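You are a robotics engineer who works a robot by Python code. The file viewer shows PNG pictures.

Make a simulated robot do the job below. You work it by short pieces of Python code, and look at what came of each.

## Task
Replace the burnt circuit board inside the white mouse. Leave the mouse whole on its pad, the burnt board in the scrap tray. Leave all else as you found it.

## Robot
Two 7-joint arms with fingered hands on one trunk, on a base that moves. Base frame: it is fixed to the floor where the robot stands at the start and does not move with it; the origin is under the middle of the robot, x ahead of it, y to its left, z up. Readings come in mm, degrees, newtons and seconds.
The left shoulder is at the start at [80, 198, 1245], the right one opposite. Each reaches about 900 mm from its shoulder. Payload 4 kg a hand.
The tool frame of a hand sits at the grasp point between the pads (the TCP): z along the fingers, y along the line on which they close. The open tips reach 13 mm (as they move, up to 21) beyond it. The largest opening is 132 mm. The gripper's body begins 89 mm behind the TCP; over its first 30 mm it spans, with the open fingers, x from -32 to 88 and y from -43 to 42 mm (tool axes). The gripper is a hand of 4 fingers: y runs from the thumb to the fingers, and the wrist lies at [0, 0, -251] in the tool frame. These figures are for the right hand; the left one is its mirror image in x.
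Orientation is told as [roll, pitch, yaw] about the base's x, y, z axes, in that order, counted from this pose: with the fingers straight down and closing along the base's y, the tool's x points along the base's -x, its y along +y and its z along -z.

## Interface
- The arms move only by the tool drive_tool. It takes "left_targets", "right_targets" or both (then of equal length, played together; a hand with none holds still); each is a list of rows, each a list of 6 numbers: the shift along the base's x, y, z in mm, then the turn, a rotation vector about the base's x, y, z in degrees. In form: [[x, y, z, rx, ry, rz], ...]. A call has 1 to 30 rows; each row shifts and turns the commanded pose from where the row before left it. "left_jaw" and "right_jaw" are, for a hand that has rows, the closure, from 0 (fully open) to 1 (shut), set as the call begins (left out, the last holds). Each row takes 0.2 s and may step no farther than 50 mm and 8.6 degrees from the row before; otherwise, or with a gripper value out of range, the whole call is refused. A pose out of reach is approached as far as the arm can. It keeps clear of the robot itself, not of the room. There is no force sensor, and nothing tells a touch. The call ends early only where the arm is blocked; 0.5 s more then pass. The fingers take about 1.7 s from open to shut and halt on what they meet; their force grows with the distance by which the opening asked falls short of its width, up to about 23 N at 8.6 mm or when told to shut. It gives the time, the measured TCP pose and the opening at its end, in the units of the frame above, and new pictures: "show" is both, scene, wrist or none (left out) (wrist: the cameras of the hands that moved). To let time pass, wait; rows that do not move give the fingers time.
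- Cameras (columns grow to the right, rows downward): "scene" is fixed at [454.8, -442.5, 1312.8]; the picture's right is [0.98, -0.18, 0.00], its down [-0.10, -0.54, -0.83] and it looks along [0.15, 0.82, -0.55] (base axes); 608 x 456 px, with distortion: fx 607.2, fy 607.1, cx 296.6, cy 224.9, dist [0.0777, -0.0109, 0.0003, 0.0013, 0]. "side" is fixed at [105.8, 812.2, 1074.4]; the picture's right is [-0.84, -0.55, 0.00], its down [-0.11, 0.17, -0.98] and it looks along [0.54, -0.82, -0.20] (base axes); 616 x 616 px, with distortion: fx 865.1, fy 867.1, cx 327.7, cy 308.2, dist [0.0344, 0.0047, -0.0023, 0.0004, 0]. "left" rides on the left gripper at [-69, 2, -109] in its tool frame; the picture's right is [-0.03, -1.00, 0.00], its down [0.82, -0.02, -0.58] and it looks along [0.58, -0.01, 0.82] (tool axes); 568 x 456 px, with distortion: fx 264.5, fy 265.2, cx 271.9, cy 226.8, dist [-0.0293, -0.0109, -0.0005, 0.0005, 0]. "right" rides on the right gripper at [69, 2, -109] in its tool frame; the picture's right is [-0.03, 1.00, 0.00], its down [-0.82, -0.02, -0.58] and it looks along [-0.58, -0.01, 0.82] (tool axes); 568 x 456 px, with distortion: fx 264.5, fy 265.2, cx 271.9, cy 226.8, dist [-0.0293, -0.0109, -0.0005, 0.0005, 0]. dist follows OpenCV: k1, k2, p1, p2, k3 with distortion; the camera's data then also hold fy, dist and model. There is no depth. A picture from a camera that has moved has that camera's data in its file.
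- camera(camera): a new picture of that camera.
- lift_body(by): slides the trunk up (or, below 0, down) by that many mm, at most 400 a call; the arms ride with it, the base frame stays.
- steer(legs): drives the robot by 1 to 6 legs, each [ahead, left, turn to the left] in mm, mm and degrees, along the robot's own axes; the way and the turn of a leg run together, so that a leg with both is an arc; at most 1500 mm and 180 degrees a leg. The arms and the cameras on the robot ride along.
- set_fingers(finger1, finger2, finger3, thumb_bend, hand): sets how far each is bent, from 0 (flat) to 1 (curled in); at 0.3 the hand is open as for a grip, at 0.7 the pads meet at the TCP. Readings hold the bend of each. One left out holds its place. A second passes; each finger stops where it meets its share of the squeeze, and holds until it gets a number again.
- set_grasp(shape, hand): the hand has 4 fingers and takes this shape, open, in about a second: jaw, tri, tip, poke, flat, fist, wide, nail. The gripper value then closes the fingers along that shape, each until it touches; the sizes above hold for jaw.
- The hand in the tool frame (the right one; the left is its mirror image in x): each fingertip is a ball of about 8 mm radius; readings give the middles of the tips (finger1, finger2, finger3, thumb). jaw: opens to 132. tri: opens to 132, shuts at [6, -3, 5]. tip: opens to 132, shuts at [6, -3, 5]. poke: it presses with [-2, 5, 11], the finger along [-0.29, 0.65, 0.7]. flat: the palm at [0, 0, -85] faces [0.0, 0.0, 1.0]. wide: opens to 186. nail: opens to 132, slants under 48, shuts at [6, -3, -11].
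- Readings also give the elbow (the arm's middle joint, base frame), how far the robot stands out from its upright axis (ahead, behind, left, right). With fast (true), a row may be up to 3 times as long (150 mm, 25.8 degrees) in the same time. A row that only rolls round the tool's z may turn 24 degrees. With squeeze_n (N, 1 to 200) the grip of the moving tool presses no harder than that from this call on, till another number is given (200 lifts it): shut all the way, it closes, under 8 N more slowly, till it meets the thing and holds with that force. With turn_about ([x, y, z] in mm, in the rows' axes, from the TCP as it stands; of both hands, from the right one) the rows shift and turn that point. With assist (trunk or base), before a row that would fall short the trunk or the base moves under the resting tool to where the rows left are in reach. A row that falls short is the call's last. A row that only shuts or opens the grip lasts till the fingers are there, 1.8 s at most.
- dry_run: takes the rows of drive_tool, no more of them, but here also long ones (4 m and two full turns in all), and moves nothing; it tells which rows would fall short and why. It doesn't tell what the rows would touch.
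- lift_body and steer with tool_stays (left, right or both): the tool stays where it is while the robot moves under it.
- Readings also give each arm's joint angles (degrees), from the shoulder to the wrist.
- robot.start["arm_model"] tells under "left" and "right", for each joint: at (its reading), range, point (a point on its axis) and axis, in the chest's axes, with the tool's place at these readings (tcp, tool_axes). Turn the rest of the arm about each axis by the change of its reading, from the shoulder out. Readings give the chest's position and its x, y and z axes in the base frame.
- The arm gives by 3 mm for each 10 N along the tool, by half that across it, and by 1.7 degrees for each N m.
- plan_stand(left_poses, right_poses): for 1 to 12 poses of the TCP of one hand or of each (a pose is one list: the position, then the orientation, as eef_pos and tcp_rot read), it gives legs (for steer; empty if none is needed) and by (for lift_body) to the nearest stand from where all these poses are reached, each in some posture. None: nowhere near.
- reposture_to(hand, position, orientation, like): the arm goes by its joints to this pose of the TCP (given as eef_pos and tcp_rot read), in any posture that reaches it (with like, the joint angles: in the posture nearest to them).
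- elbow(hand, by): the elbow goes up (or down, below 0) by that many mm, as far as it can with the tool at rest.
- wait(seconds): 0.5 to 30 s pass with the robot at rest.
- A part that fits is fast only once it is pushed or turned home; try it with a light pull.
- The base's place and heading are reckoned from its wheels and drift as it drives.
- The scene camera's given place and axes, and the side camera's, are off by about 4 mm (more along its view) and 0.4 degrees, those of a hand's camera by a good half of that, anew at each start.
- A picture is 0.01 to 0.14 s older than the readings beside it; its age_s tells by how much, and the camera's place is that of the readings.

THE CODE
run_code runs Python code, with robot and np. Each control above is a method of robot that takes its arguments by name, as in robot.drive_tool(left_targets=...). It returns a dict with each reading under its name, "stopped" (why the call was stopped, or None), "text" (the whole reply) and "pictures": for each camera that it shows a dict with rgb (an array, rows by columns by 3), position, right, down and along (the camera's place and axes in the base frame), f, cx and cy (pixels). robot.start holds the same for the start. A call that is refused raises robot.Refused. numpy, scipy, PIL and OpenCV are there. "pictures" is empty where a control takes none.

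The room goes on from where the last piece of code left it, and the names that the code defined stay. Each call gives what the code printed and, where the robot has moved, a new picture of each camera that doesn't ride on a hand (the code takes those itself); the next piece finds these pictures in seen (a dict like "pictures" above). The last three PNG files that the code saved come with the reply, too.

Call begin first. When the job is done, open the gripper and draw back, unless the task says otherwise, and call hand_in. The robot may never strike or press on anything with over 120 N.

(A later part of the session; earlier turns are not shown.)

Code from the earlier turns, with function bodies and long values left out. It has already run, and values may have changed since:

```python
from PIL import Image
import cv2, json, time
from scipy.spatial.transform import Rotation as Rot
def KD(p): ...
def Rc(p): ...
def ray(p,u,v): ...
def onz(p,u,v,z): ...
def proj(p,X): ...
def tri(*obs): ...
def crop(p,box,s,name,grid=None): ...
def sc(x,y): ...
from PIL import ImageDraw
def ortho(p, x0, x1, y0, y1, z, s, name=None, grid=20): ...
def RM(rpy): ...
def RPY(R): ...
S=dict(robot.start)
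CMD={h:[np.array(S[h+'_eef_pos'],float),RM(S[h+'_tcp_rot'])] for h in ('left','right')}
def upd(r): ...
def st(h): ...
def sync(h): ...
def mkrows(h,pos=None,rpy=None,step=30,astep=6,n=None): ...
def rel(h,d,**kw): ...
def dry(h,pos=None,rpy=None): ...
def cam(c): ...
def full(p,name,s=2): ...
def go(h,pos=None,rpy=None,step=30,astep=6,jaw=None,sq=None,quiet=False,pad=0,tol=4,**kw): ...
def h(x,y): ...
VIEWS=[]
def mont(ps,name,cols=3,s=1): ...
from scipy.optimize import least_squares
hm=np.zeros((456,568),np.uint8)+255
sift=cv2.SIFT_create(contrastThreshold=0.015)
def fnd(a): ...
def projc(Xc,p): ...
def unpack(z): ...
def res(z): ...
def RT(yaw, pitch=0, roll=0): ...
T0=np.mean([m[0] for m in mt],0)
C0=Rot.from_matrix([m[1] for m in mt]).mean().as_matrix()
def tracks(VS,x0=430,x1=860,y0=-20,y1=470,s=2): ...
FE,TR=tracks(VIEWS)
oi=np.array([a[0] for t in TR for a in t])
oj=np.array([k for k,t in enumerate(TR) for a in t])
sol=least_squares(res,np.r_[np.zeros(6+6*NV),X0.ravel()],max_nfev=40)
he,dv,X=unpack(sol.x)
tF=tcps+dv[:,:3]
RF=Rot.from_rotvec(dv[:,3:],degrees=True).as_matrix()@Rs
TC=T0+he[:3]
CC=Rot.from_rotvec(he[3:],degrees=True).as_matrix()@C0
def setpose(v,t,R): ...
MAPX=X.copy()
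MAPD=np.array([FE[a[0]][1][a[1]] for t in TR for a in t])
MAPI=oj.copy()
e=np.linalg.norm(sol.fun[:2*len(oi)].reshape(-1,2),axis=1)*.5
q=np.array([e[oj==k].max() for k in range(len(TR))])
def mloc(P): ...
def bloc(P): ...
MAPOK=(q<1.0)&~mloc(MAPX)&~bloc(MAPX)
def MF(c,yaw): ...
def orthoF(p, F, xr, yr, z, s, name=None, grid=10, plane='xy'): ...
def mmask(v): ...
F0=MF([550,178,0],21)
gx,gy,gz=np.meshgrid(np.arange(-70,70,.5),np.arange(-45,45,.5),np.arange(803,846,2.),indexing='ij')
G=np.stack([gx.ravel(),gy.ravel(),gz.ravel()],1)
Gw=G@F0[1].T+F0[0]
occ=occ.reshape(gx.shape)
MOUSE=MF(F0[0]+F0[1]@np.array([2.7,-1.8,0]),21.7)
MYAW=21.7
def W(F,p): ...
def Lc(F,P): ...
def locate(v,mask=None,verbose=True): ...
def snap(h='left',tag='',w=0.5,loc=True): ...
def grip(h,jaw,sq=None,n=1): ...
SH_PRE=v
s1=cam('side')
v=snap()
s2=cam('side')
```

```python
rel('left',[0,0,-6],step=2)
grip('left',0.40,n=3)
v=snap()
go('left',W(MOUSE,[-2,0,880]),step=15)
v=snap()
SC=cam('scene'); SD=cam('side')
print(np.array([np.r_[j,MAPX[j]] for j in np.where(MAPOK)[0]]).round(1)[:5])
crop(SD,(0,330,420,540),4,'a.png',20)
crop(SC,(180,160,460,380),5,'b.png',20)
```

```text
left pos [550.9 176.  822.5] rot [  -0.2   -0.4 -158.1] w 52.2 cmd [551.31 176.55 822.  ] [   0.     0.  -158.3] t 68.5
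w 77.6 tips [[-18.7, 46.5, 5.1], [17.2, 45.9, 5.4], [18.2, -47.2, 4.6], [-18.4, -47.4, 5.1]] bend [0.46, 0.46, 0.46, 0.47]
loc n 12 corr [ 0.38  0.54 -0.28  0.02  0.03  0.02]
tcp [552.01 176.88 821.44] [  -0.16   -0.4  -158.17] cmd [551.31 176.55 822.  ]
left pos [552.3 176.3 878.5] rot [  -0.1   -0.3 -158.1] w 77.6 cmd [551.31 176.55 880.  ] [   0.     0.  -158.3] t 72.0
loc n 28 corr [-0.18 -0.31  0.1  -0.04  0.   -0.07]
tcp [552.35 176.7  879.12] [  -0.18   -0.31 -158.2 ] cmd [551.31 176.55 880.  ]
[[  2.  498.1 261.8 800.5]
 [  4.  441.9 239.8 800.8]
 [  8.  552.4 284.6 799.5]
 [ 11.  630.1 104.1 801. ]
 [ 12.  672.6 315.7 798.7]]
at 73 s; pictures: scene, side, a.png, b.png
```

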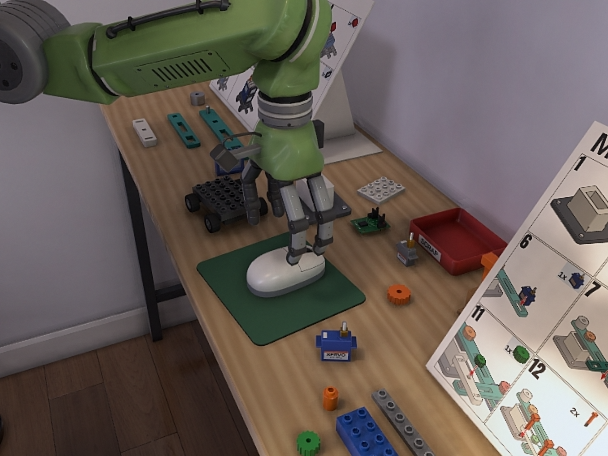

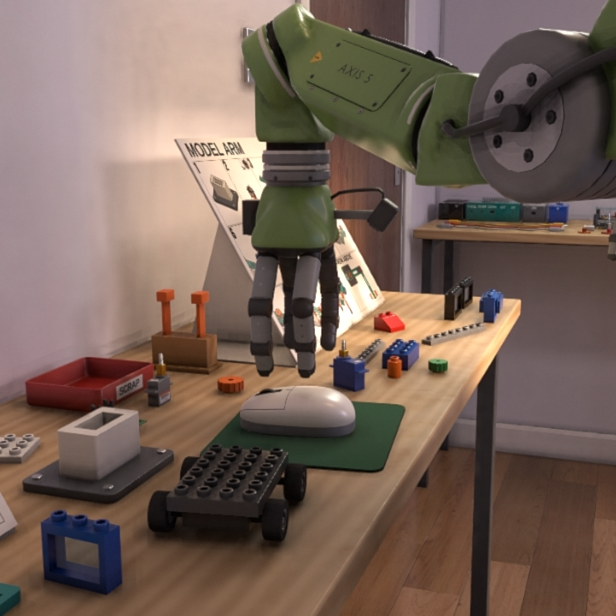

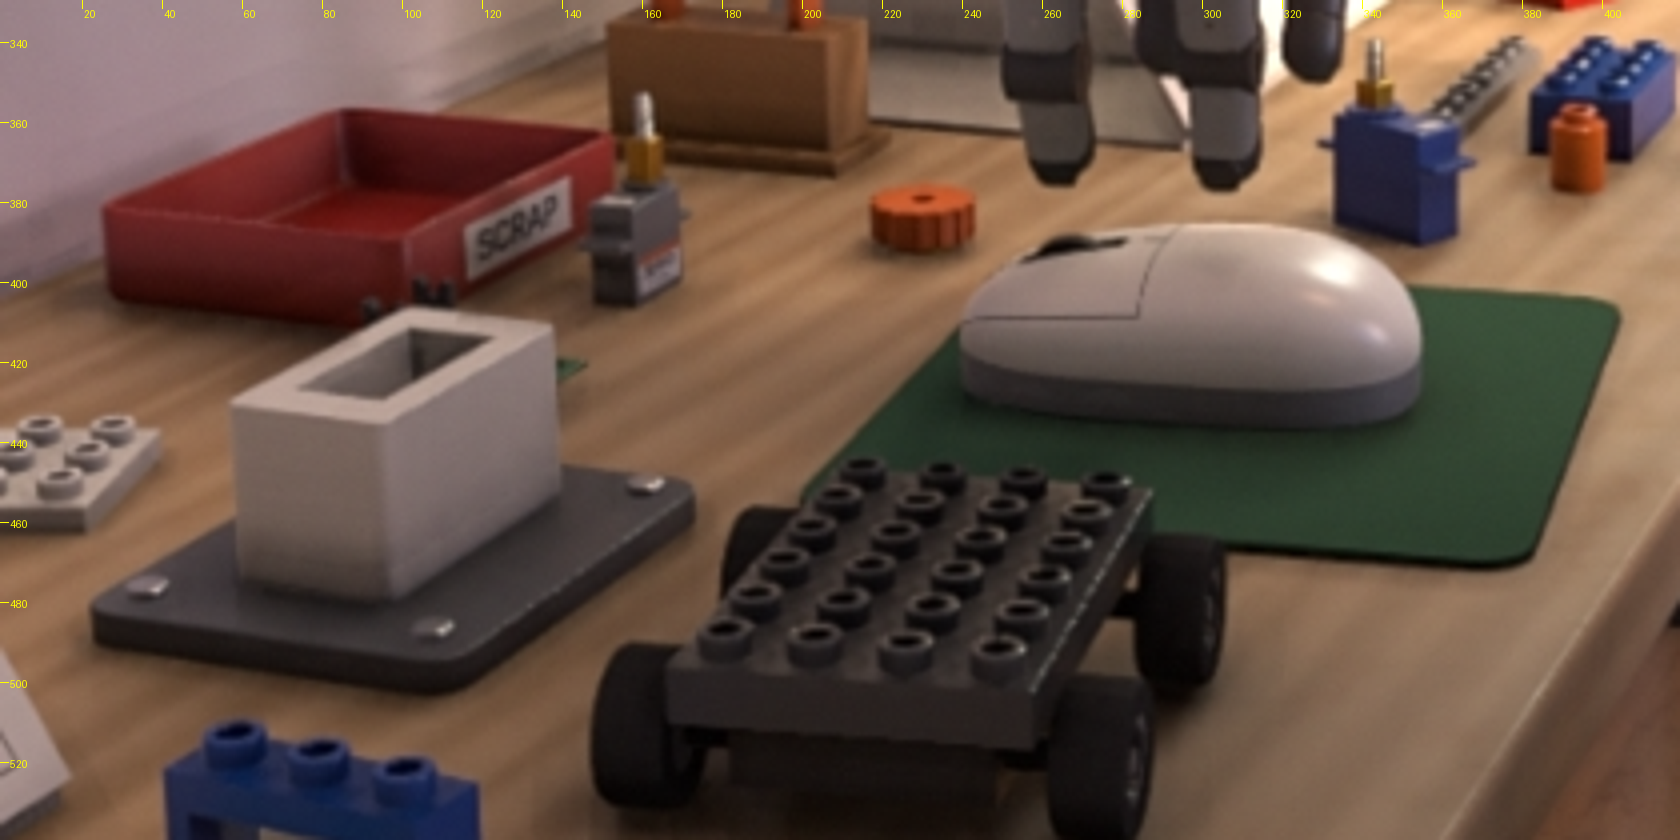

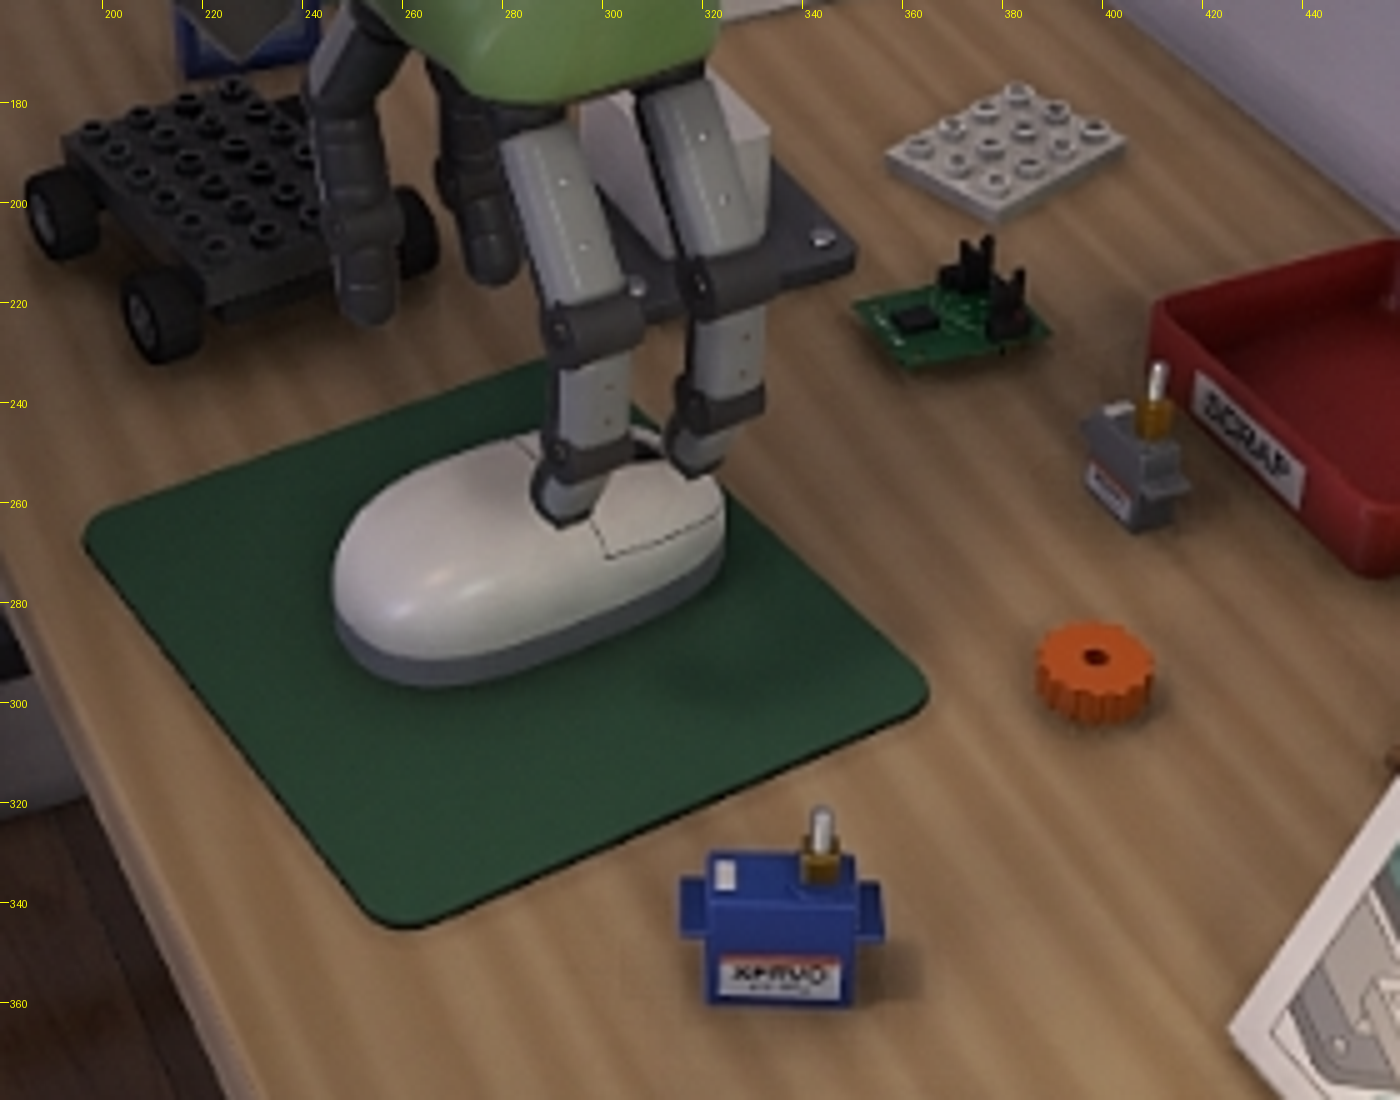

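```python
def m1(i,x,y): # montage 1 (views 0..4)
    return (VIEWS[i],x-568*(i%3),y-456*(i//3))
def m2(i,x,y): # montage 2 (views 5..13)
    k=i-5; return (VIEWS[i],x-568*(k%3),y-456*(k//3))
LM={}
LM['gear']=tri(m1(0,449,23),m1(3,80.5,604),m2(7,1194,113),m2(8,78.5,505),m2(12,701.5,987),m2(5,142,214))
LM['s_nr']=tri(m1(0,162,143),m2(7,1500,38),m2(6,935,133),m2(9,945,602),m2(10,1469,671),m1(3,283,737))
LM['s_fr']=tri(m1(0,120,48),m2(7,1488,143),m2(8,391.5,541),m2(6,921.5,213.5),m2(9,886,662),m2(10,1399,687))
LM['s_nl']=tri(m1(0,73,166),m2(7,1629,37),m2(6,1047,143),m1(3,319,775))
LM['s_fl']=tri(m1(0,20,78),m2(7,1600,141),m2(8,503,540))
LM['gservo']=tri(m2(7,1276,199),m2(8,168,595),m2(9,680,585),m2(10,1286,494),m2(5,203,294),m2(6,735,255))
LM['bservo']=tri(m1(1,1122,28),m1(4,584,602))
for k,v in LM.items(): print(k,v)
sd=lambda x,y:(x/4-.5,330+y/4-.5); sc=lambda x,y:(180+x/5-.5,160+y/5-.5)
oSD={'gear':sd(925,198),'s_nr':sd(645,484),'s_nl':sd(434,628),'s_fl':sd(148,587),'gservo':sd(643,95),'bservo':sd(1374,42)}
oSC={'gear':sc(1096,657),'s_nr':sc(637,287),'s_fr':sc(822,238),'gservo':sc(1158,367),'bservo':sc(822,812)}
REG={}
def applyreg(p,z):
    q=dict(p); q['position']=p['position']+z[:3]; M=Rc(p)@Rot.from_rotvec(z[3:],degrees=True).as_matrix().T
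    q['right'],q['down'],q['along']=M; return q
for nm,p,o in (('side',SD,oSD),('scene',SC,oSC)):
    Xs=np.array([LM[k][0] for k in o]); us=np.array(list(o.values()))
    f=lambda z:np.r_[((proj(applyreg(p,z),Xs)-us)/.5).ravel(),z/np.array([6,6,4,.5,.5,.5])]
    so=least_squares(f,np.zeros(6)); REG[nm]=so.x; print(nm,so.x,so.fun[:-6]*.5)
def fix(c): return applyreg(robot.camera(camera=c)['pictures'][c],REG[c])
SD=applyreg(SD,REG['side']); SC=applyreg(SC,REG['scene'])
a=orthoF(SD,MOUSE,(795,850),(-65,65),30.5,12,None,5,'xz'); b=orthoF(SC,MOUSE,(795,850),(-65,65),-30.5,12,None,5,'xz')
mont([a,b],'a.png',1)
```

```text
gear (array([684.64, 113.97, 812.96]), [0.1, 0.1, 0.3, 0.4, 0.3, 0.6])
s_nr (array([603.68, 305.13, 806.98]), [0.7, 0.4, 3.1, 0.6, 1.8, 1.7])
s_fr (array([665.9 , 320.3 , 810.74]), [0.9, 0.3, 0.5, 0.9, 0.5, 1.0])
s_nl (array([585.23, 381.2 , 811.57]), [0.4, 0.6, 1.9, 2.7])
s_fl (array([647.88, 407.7 , 799.  ]), [1.3, 1.5, 2.0])
gservo (array([720.74, 182.1 , 848.32]), [0.9, 0.6, 0.8, 0.7, 0.7, 0.3])
bservo (array([592.6 ,  32.49, 852.19]), [0.4, 0.4])
side [-15.28  15.69  26.55  -0.35   2.16   0.46] [ 0.11 -2.13  0.85 -0.31  2.45 -7.89 -4.51  7.9   3.22 -0.27 -1.73  2.61]
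scene [ 3.12  5.12 -0.24 -0.76  0.35  0.02] [ 0.01 -0.2  -0.69  0.9   0.43 -0.88  0.16  0.82  0.06 -0.55]
at 73 s; pictures: a.png
```

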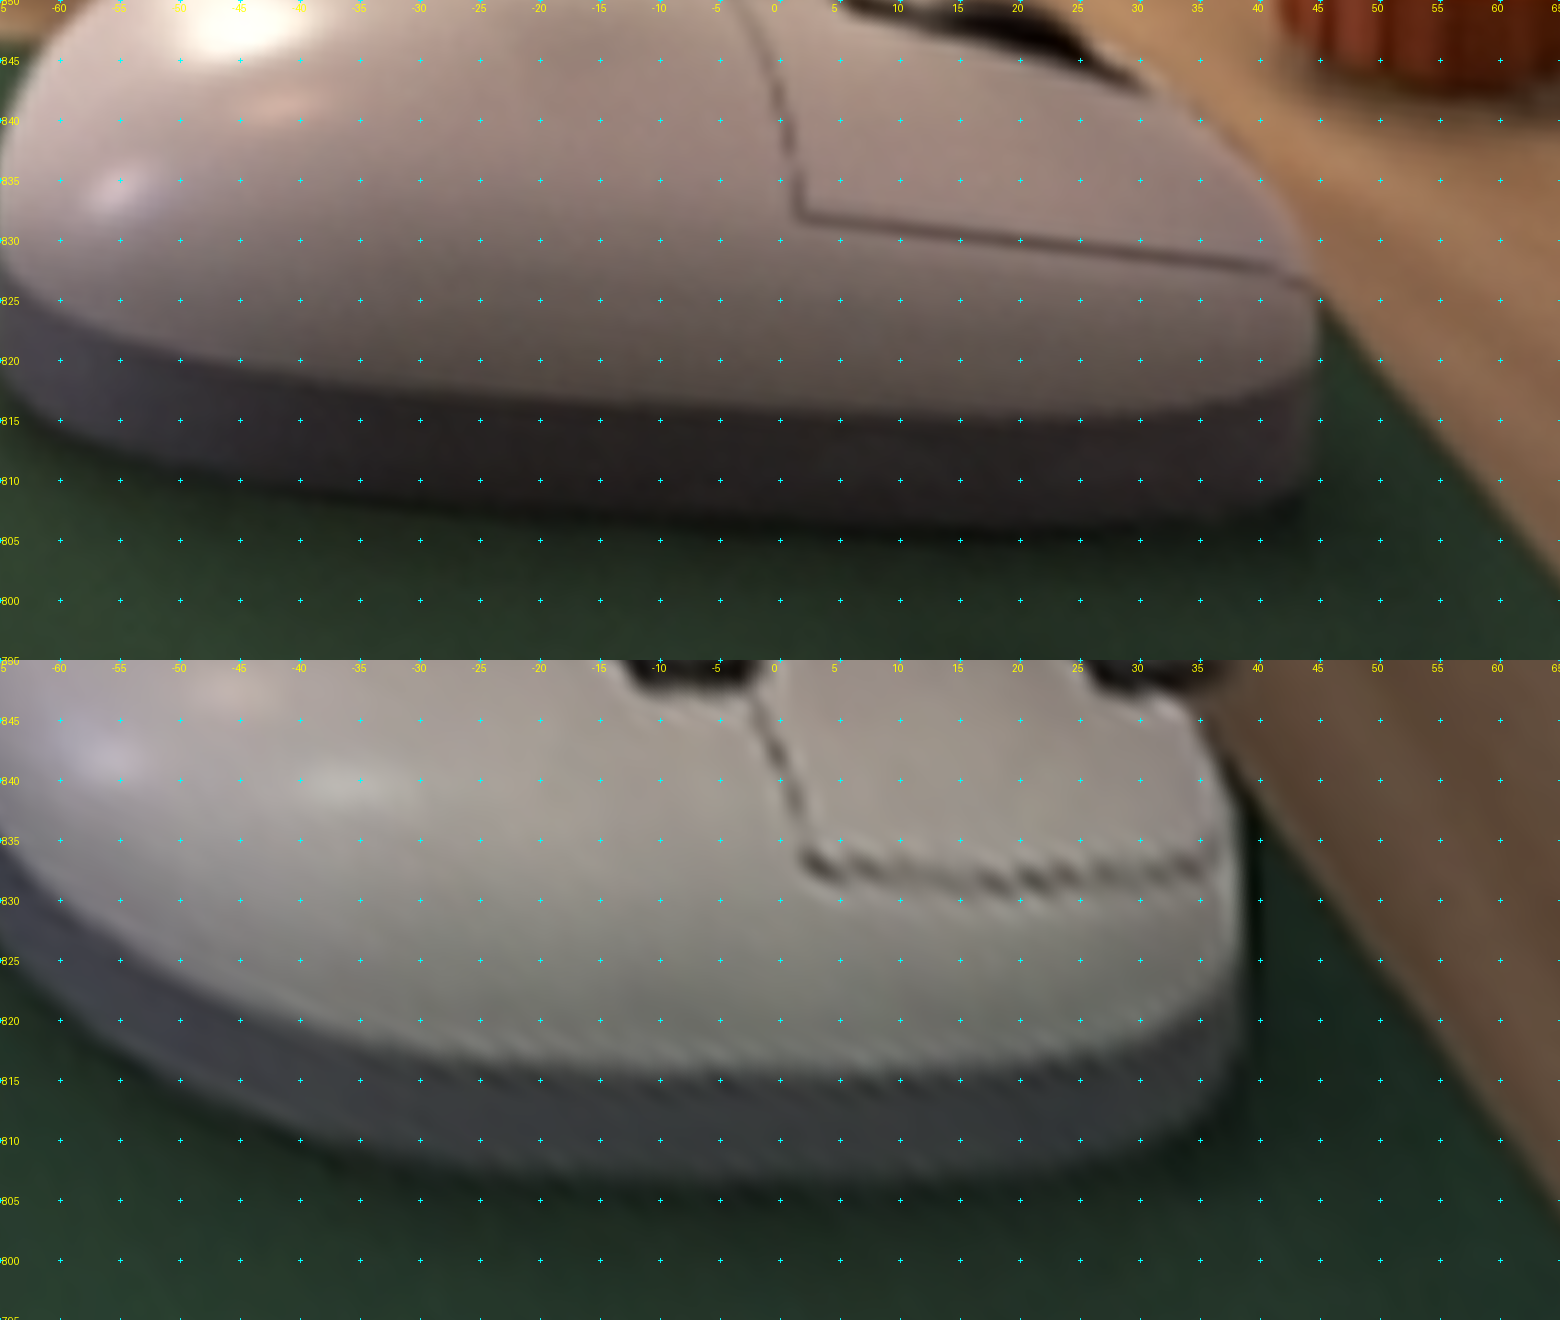

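```python
def blob(v,Xp,rad_mm,sign):
    Xc=((np.array(Xp)-v['position'])@Rc(v).T)
    if Xc[2]<30: return None
    u=projc(Xc[None],v)[0]; r=rad_mm*v['f']/Xc[2]
    H,Wd=v['rgb'].shape[:2]
    if not(r+3<u[0]<Wd-r-3 and r+3<u[1]<H-r-3): return None
    if v.get('hand')=='left' and hm[int(u[1]),int(u[0])]==0: return None
    g=v['rgb'].astype(float)[...,0]*sign; yy,xx=np.mgrid[:H,:Wd]
    for it in range(3):
        m=(xx-u[0])**2+(yy-u[1])**2<r*r; vals=g[m]; lo,hi=np.percentile(vals,[30,97])
        if hi-lo<25: return None
        w=np.clip((vals-lo)/(hi-lo)*2-0.3,0,1); u=np.array([(xx[m]*w).sum(),(yy[m]*w).sum()])/w.sum()
    return u
def lmfit(Xp,rad,sign,VS):
    for it in range(2):
        ob=[(v,*u) for v in VS for u in [blob(v,Xp,rad,sign)] if u is not None]
        while True:
            Xp,e=tri(*ob)
            if max(e)<0.8 or len(ob)<=3: break
            ob.pop(int(np.argmax(e)))
    print(Xp,e); return Xp
VS=VIEWS[:19]
LM={k:v[0] for k,v in LM.items()}
LM['gear']=lmfit(LM['gear'],5,-1,VS)
for k,p in dict(s_nr=[603,304,810],s_fr=[666,320,810],s_nl=[585,381,810],s_fl=[648,397,810]).items(): LM[k]=lmfit(p,6,1,VS)
SD0=robot.camera(camera='side')['pictures']['side']; SC0=robot.camera(camera='scene')['pictures']['scene']
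for nm,p,o in (('side',SD0,oSD),('scene',SC0,oSC)):
    Xs=np.array([LM[k] for k in o]); us=np.array(list(o.values()))
    f=lambda z:np.r_[((proj(applyreg(p,z),Xs)-us)/.5).ravel(),z/np.array([6,6,4,.5,.5,.5])]
    so=least_squares(f,np.zeros(6)); REG[nm]=so.x; print(nm,so.x,so.fun[:-6]*.5)
SD=applyreg(SD0,REG['side']); SC=applyreg(SC0,REG['scene'])
a=orthoF(SD,MOUSE,(795,850),(-65,65),30.5,12,None,5,'xz'); b=orthoF(SC,MOUSE,(795,850),(-65,65),-30.5,12,None,5,'xz')
mont([a,b],'a.png',1)
```

```text
[684.52 114.24 813.56] [0.1, 0.2, 0.1, 0.1, 0.2, 0.1, 0.2, 0.2]
[603.83 304.33 810.19] [0.4, 0.2, 0.2, 0.1, 0.0, 0.1, 0.2, 0.2, 0.5, 0.0, 0.3, 0.3, 0.2, 0.0, 0.1]
[666.2  320.21 810.24] [0.2, 0.2, 0.5, 0.2, 0.2, 0.2, 0.1, 0.1, 0.1, 0.1, 0.3, 0.0, 0.4]
[584.4  382.17 810.34] [0.1, 0.1, 0.2, 0.1]
[648.37 381.25 831.49] [0.4, 0.4, 0.1]
side [ -0.78 -29.72  -8.15   2.17  -3.09  -0.05] [ -0.09   0.77  -1.15   6.61  -3.74  11.14   7.76 -19.23  -3.78   8.
   0.39  -7.31]
scene [ 4.05  4.54 -1.35 -0.58  0.56 -0.08] [-0.   -0.54 -0.63  0.05  0.44 -0.09  0.05  0.92  0.13 -0.26]
at 73 s; pictures: a.png
```

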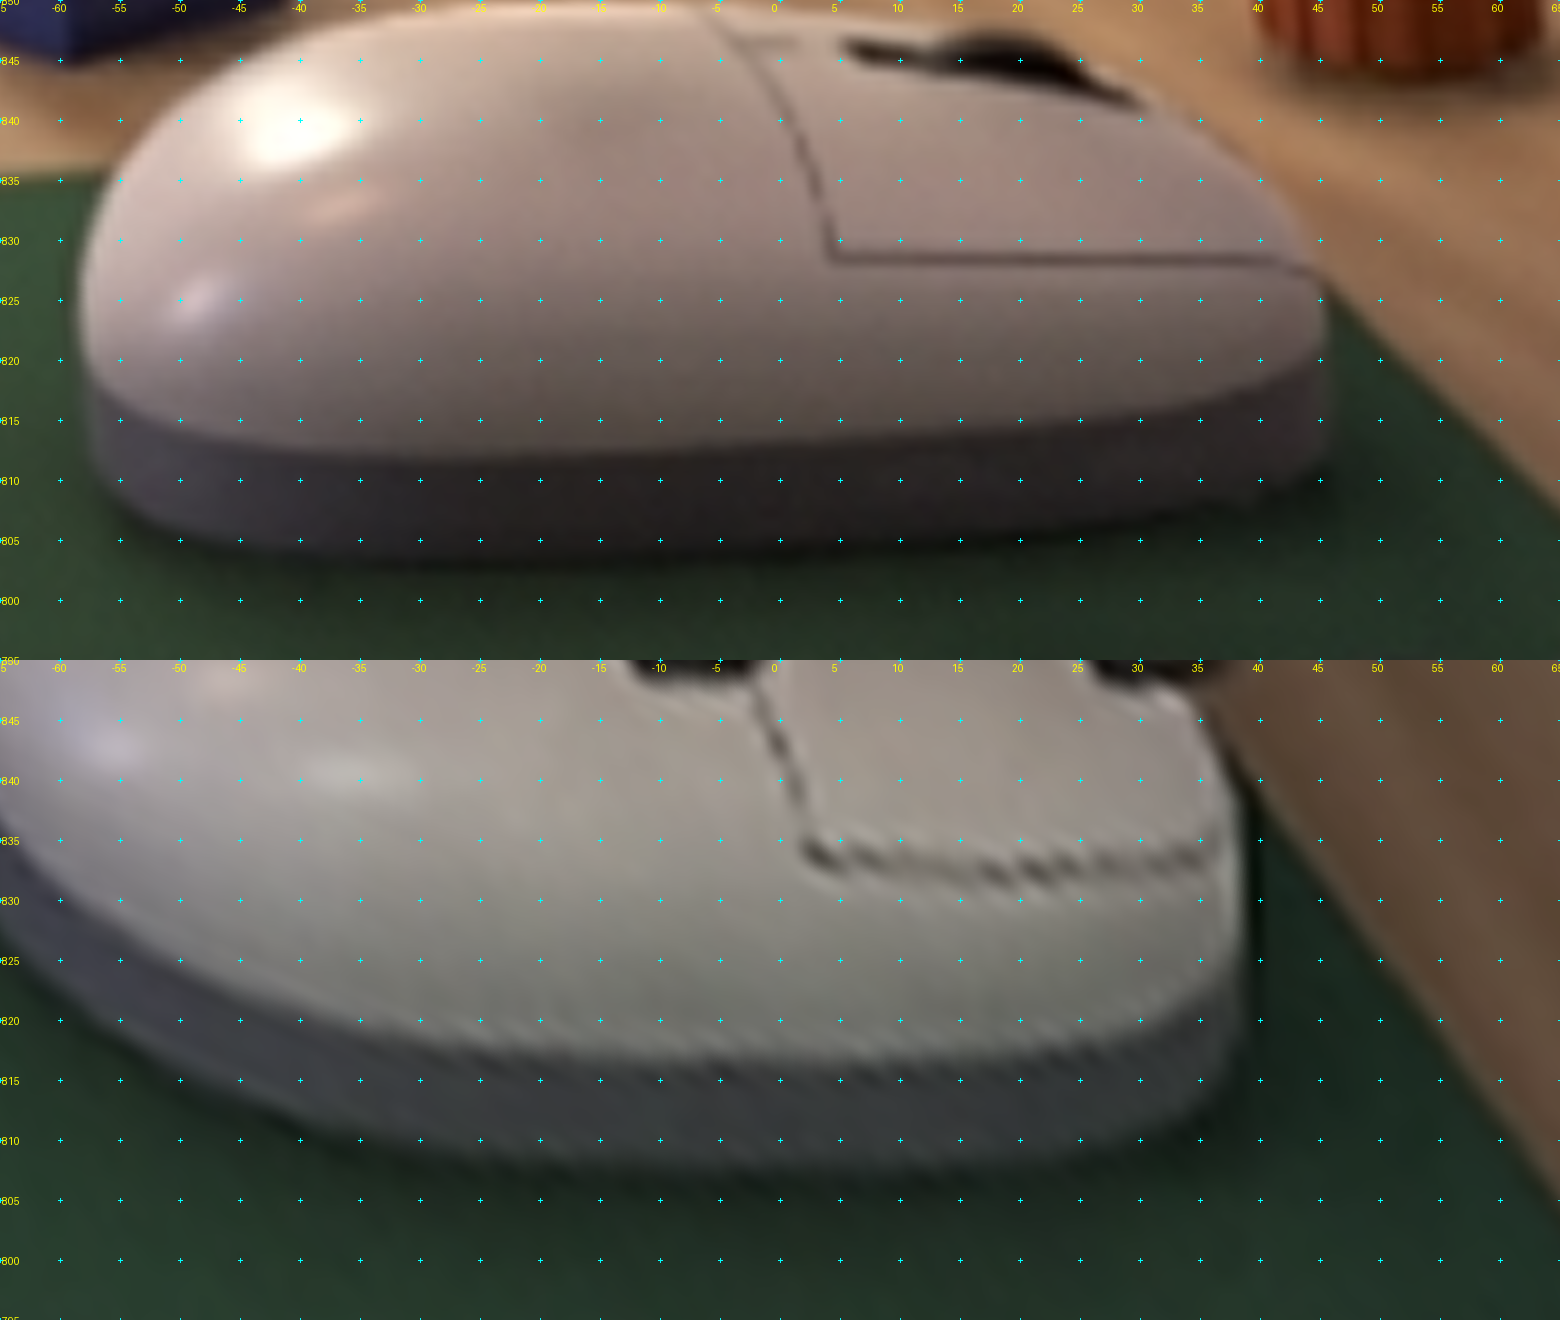

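```python
LM['s_fl']=LM['s_fr']+LM['s_nl']-LM['s_nr']
for nm,p,o in (('side',SD0,oSD),('scene',SC0,oSC)):
    Xs=np.array([LM[k] for k in o]); us=np.array(list(o.values())); w=np.array([1.5 if 'servo' in k else .4 for k in o])[:,None]
    f=lambda z:np.r_[((proj(applyreg(p,z),Xs)-us)/w).ravel(),z/np.array([6,6,4,.5,.5,.5])]
    so=least_squares(f,np.zeros(6)); REG[nm]=so.x; print(nm,so.x,(proj(applyreg(p,so.x),Xs)-us).ravel())
SD=applyreg(SD0,REG['side']); SC=applyreg(SC0,REG['scene'])
a=orthoF(SD,MOUSE,(795,850),(-65,65),30.5,12,None,5,'xz'); b=orthoF(SC,MOUSE,(795,850),(-65,65),-30.5,12,None,5,'xz')
mont([a,b],'a.png',1)
crop(SH_PRE,(150,80,400,310),5,'b.png',20)
```

```text
side [-1.29 -3.2   2.25  0.03 -0.09 -0.07] [-0.18 -0.11  0.49 -0.03 -0.23  0.08 -0.07 -0.17 -0.13  3.3   0.1  -0.14]
scene [-0.35  3.41 -0.58 -0.64  0.12 -0.08] [-0.09 -0.25 -0.46  0.04  0.52  0.18  0.11  1.5   0.54 -0.47]
at 73 s; pictures: a.png, b.png
```

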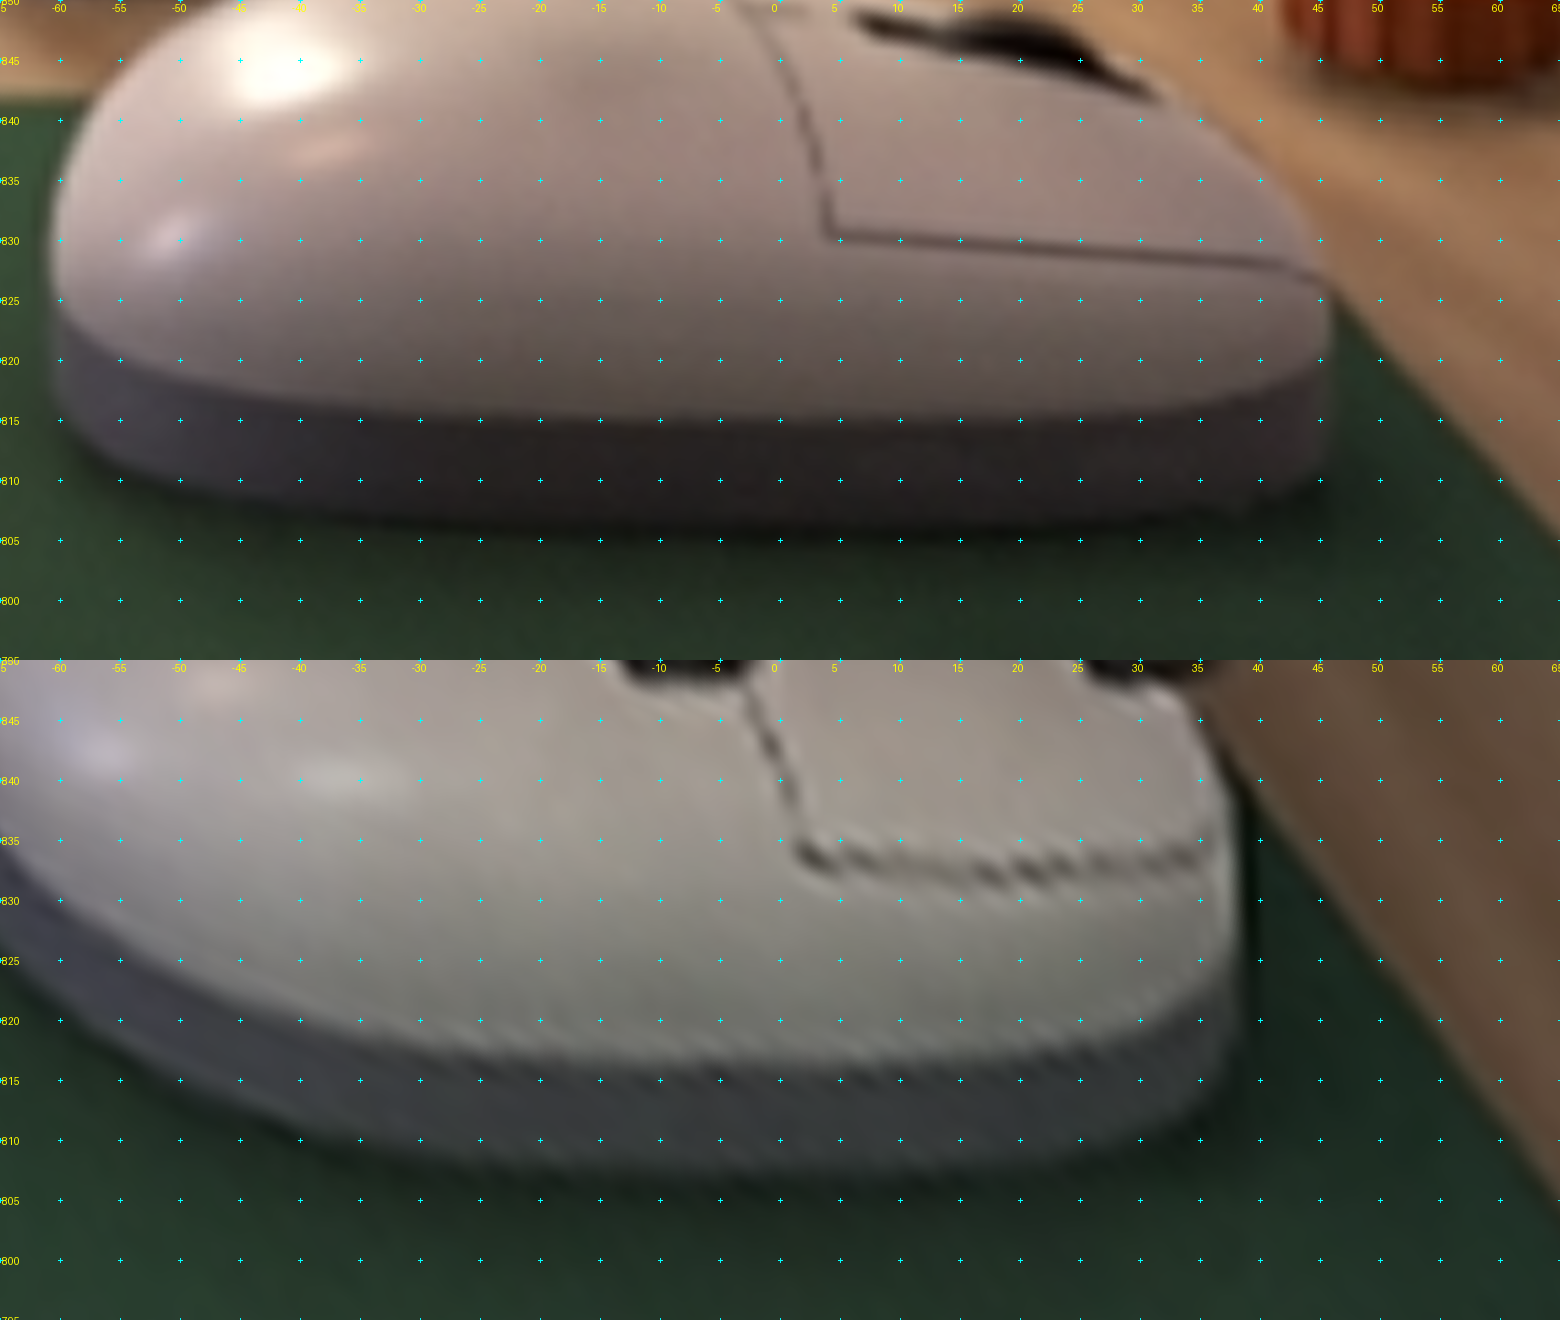

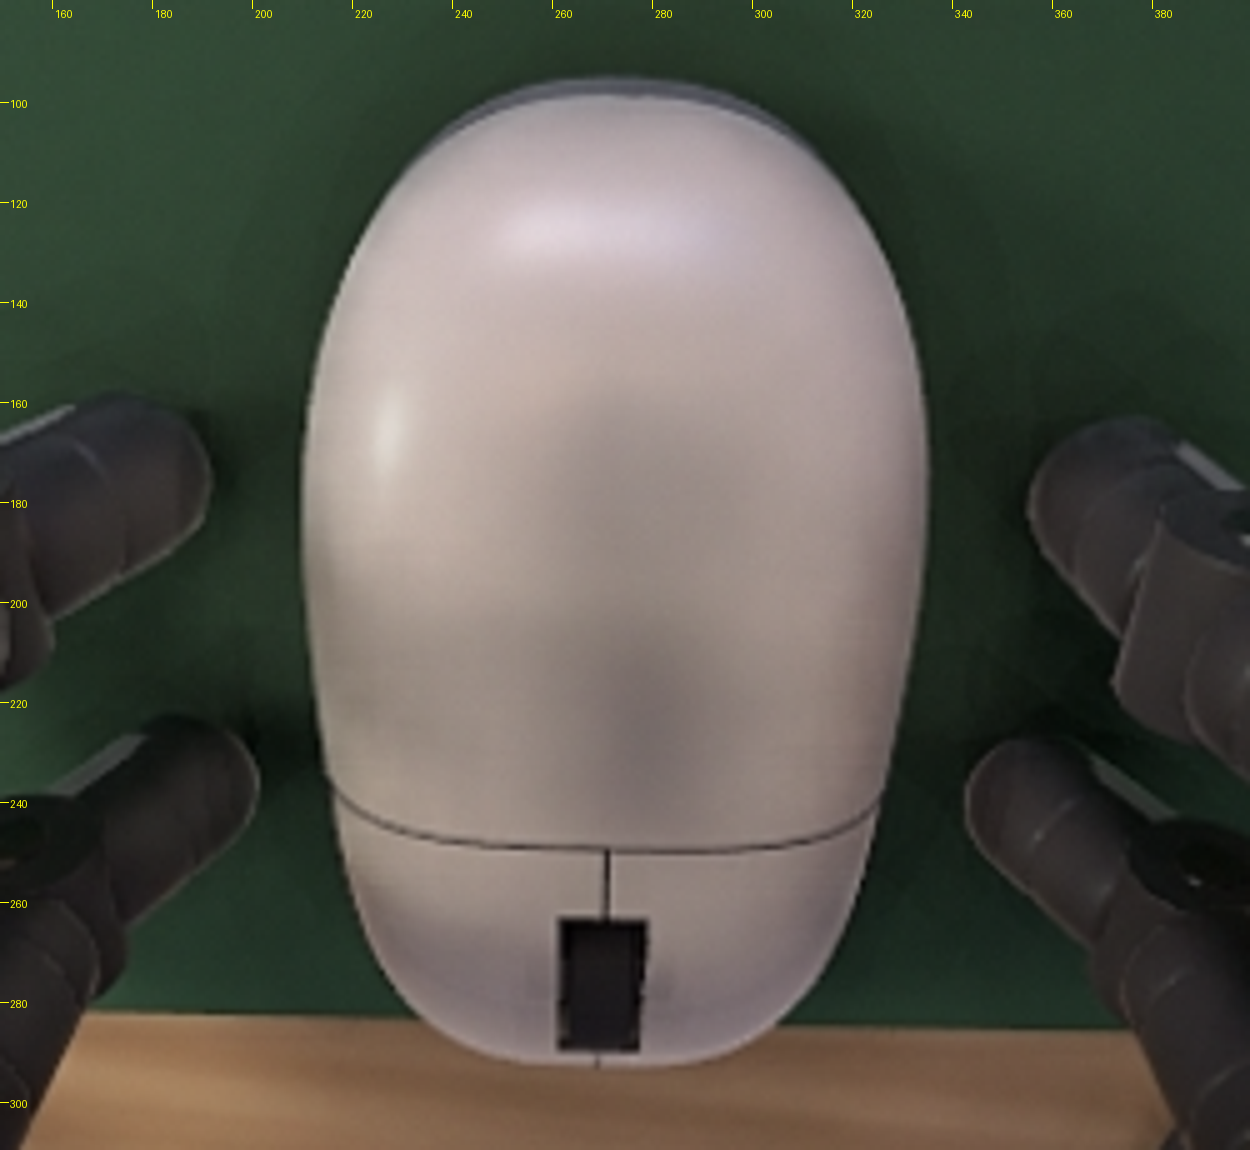

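```python
go('left',W(MOUSE,[-2,0,840]),step=15)
go('left',W(MOUSE,[-2,0,828]),step=6)
grip('left',1.0,sq=5,n=3)
v=snap(); SH_GRIP=v
s1=fix('side')
rel('left',[0,0,6],step=2)
v=snap(); full(v,'b.png'); print(S['left_gripper_width'])
s2=fix('side')
mont([Image.fromarray(s['rgb']).crop((220,350,380,450)).resize((960,600),Image.BICUBIC) for s in (s1,s2)],'c.png',1)
```

```text
left pos [553.  176.2 838.8] rot [  -0.2   -0.4 -158.1] w 77.6 cmd [551.31 176.55 840.  ] [   0.     0.  -158.3] t 73.5
left pos [551.4 177.  828.2] rot [  -0.2   -0.4 -158.1] w 77.6 cmd [551.31 176.55 828.  ] [   0.     0.  -158.3] t 74.3
w 52.0 tips [[-18.2, 34.8, 5.6], [17.7, 35.2, 5.2], [17.7, -33.5, 5.0], [-18.5, -34.1, 5.5]] bend [0.54, 0.54, 0.54, 0.55]
loc n 8 corr [ 0.51  0.   -0.18  0.02  0.03 -0.03]
tcp [552.17 176.61 828.31] [  -0.2    -0.39 -158.18] cmd [551.31 176.55 828.  ]
left pos [552.1 175.7 832.9] rot [  -0.1   -0.4 -158.1] w 52.0 cmd [551.31 176.55 834.  ] [   0.     0.  -158.3] t 77.9
loc n 14 corr [-0.11  0.09 -0.31 -0.01  0.04  0.01]
tcp [552.09 176.37 833.14] [  -0.2    -0.4  -158.16] cmd [551.31 176.55 834.  ]
52.0
at 78 s; pictures: scene, side, b.png, c.png
```

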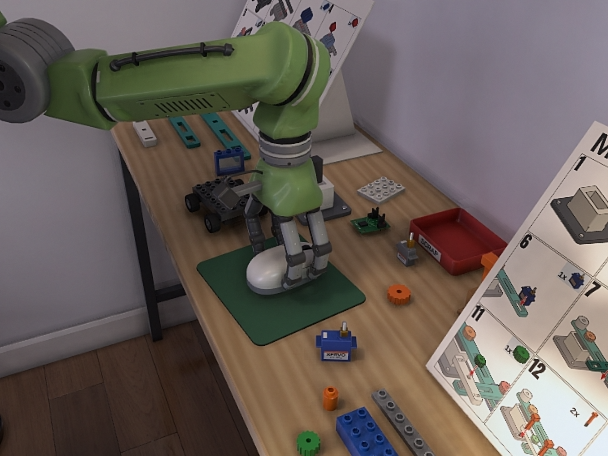

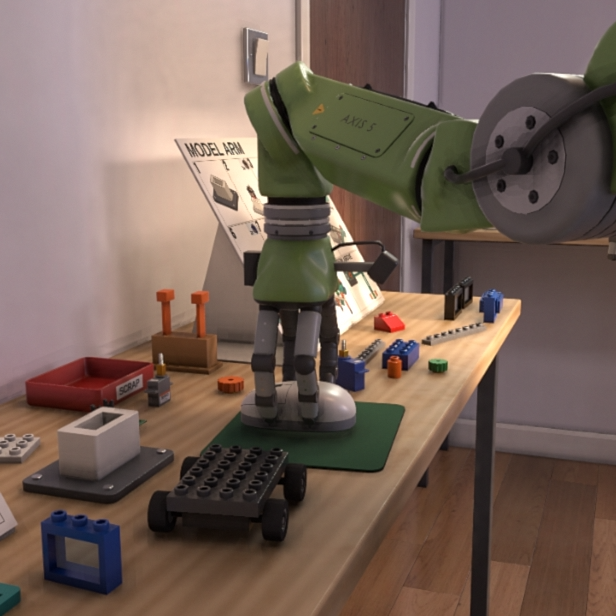

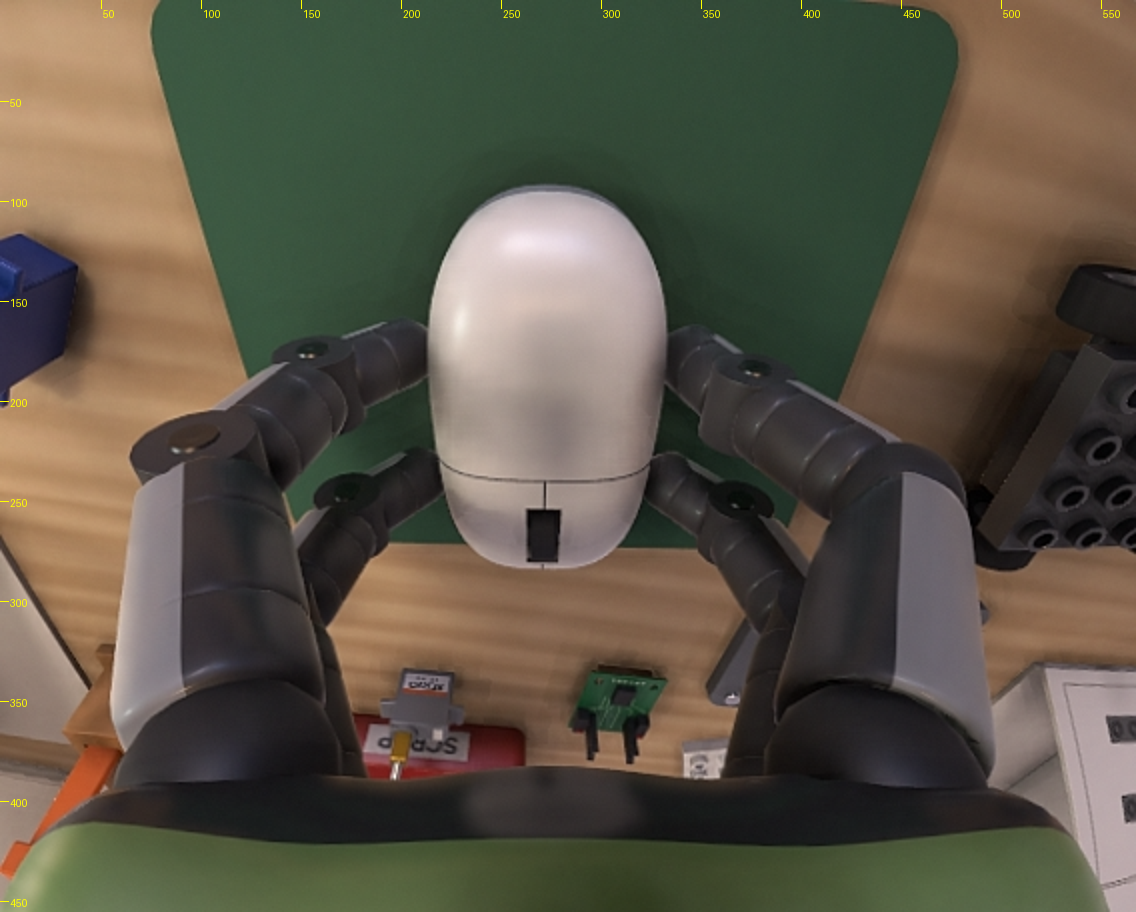

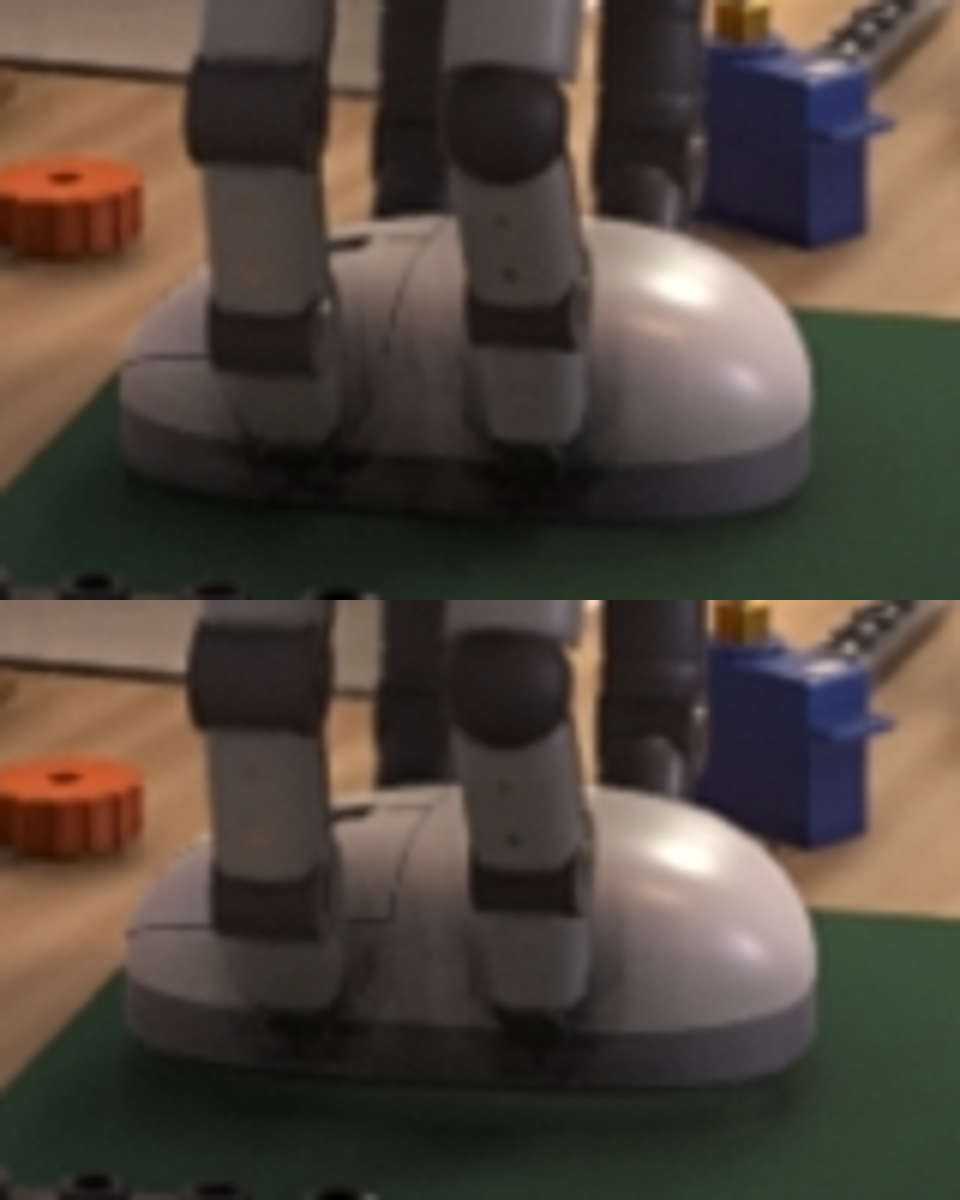

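```python
grip('left',1.0,sq=9,n=2)
go('left',W(MOUSE,[-2,0,900]),step=12)
d=np.array([-0.61,0.77,0]); d/=np.linalg.norm(d)
ax=np.cross([0,0,-1],d)
Rt=Rot.from_rotvec(ax*55,degrees=True).as_matrix()@RM([0,0,MYAW-180])
print(Rt[:,2])
dry('left',[530,290,950],Rt)
v=snap(loc=False); full(v,'a.png')
```

```text
w 51.7 tips [[-18.7, 35.1, 4.3], [17.8, 33.4, 4.9], [17.7, -33.5, 5.0], [-17.8, -32.9, 4.9]] bend [0.54, 0.54, 0.54, 0.55]
left pos [553.1 175.7 899.3] rot [  -0.1   -0.3 -158.1] w 51.1 cmd [551.31 176.55 900.  ] [   0.     0.  -158.3] t 80.4
[-0.51  0.64 -0.57]
left hand would fall short: row 6, 7, 8, 9, 10 (row 6: joint 3, 6 at its end (1 is at the shoulder); short by 14.0 mm and 5.0 degrees; no clear posture reaches the last pose from here; it does with the base 0.0 mm ahead and -200.0 to the left; with assist the robot looks for a place from which the rows are in reach)
left fingertips at the last pose, as now bent (base frame): [[517.0, 264.0, 924.0], [547.0, 281.0, 916.0], [539.0, 322.0, 969.0], [509.0, 304.0, 977.0]]
tcp [552.42 175.53 898.8 ] [  -0.15   -0.31 -158.17] cmd [551.31 176.55 900.  ]
at 81 s; pictures: scene, side, a.png
```

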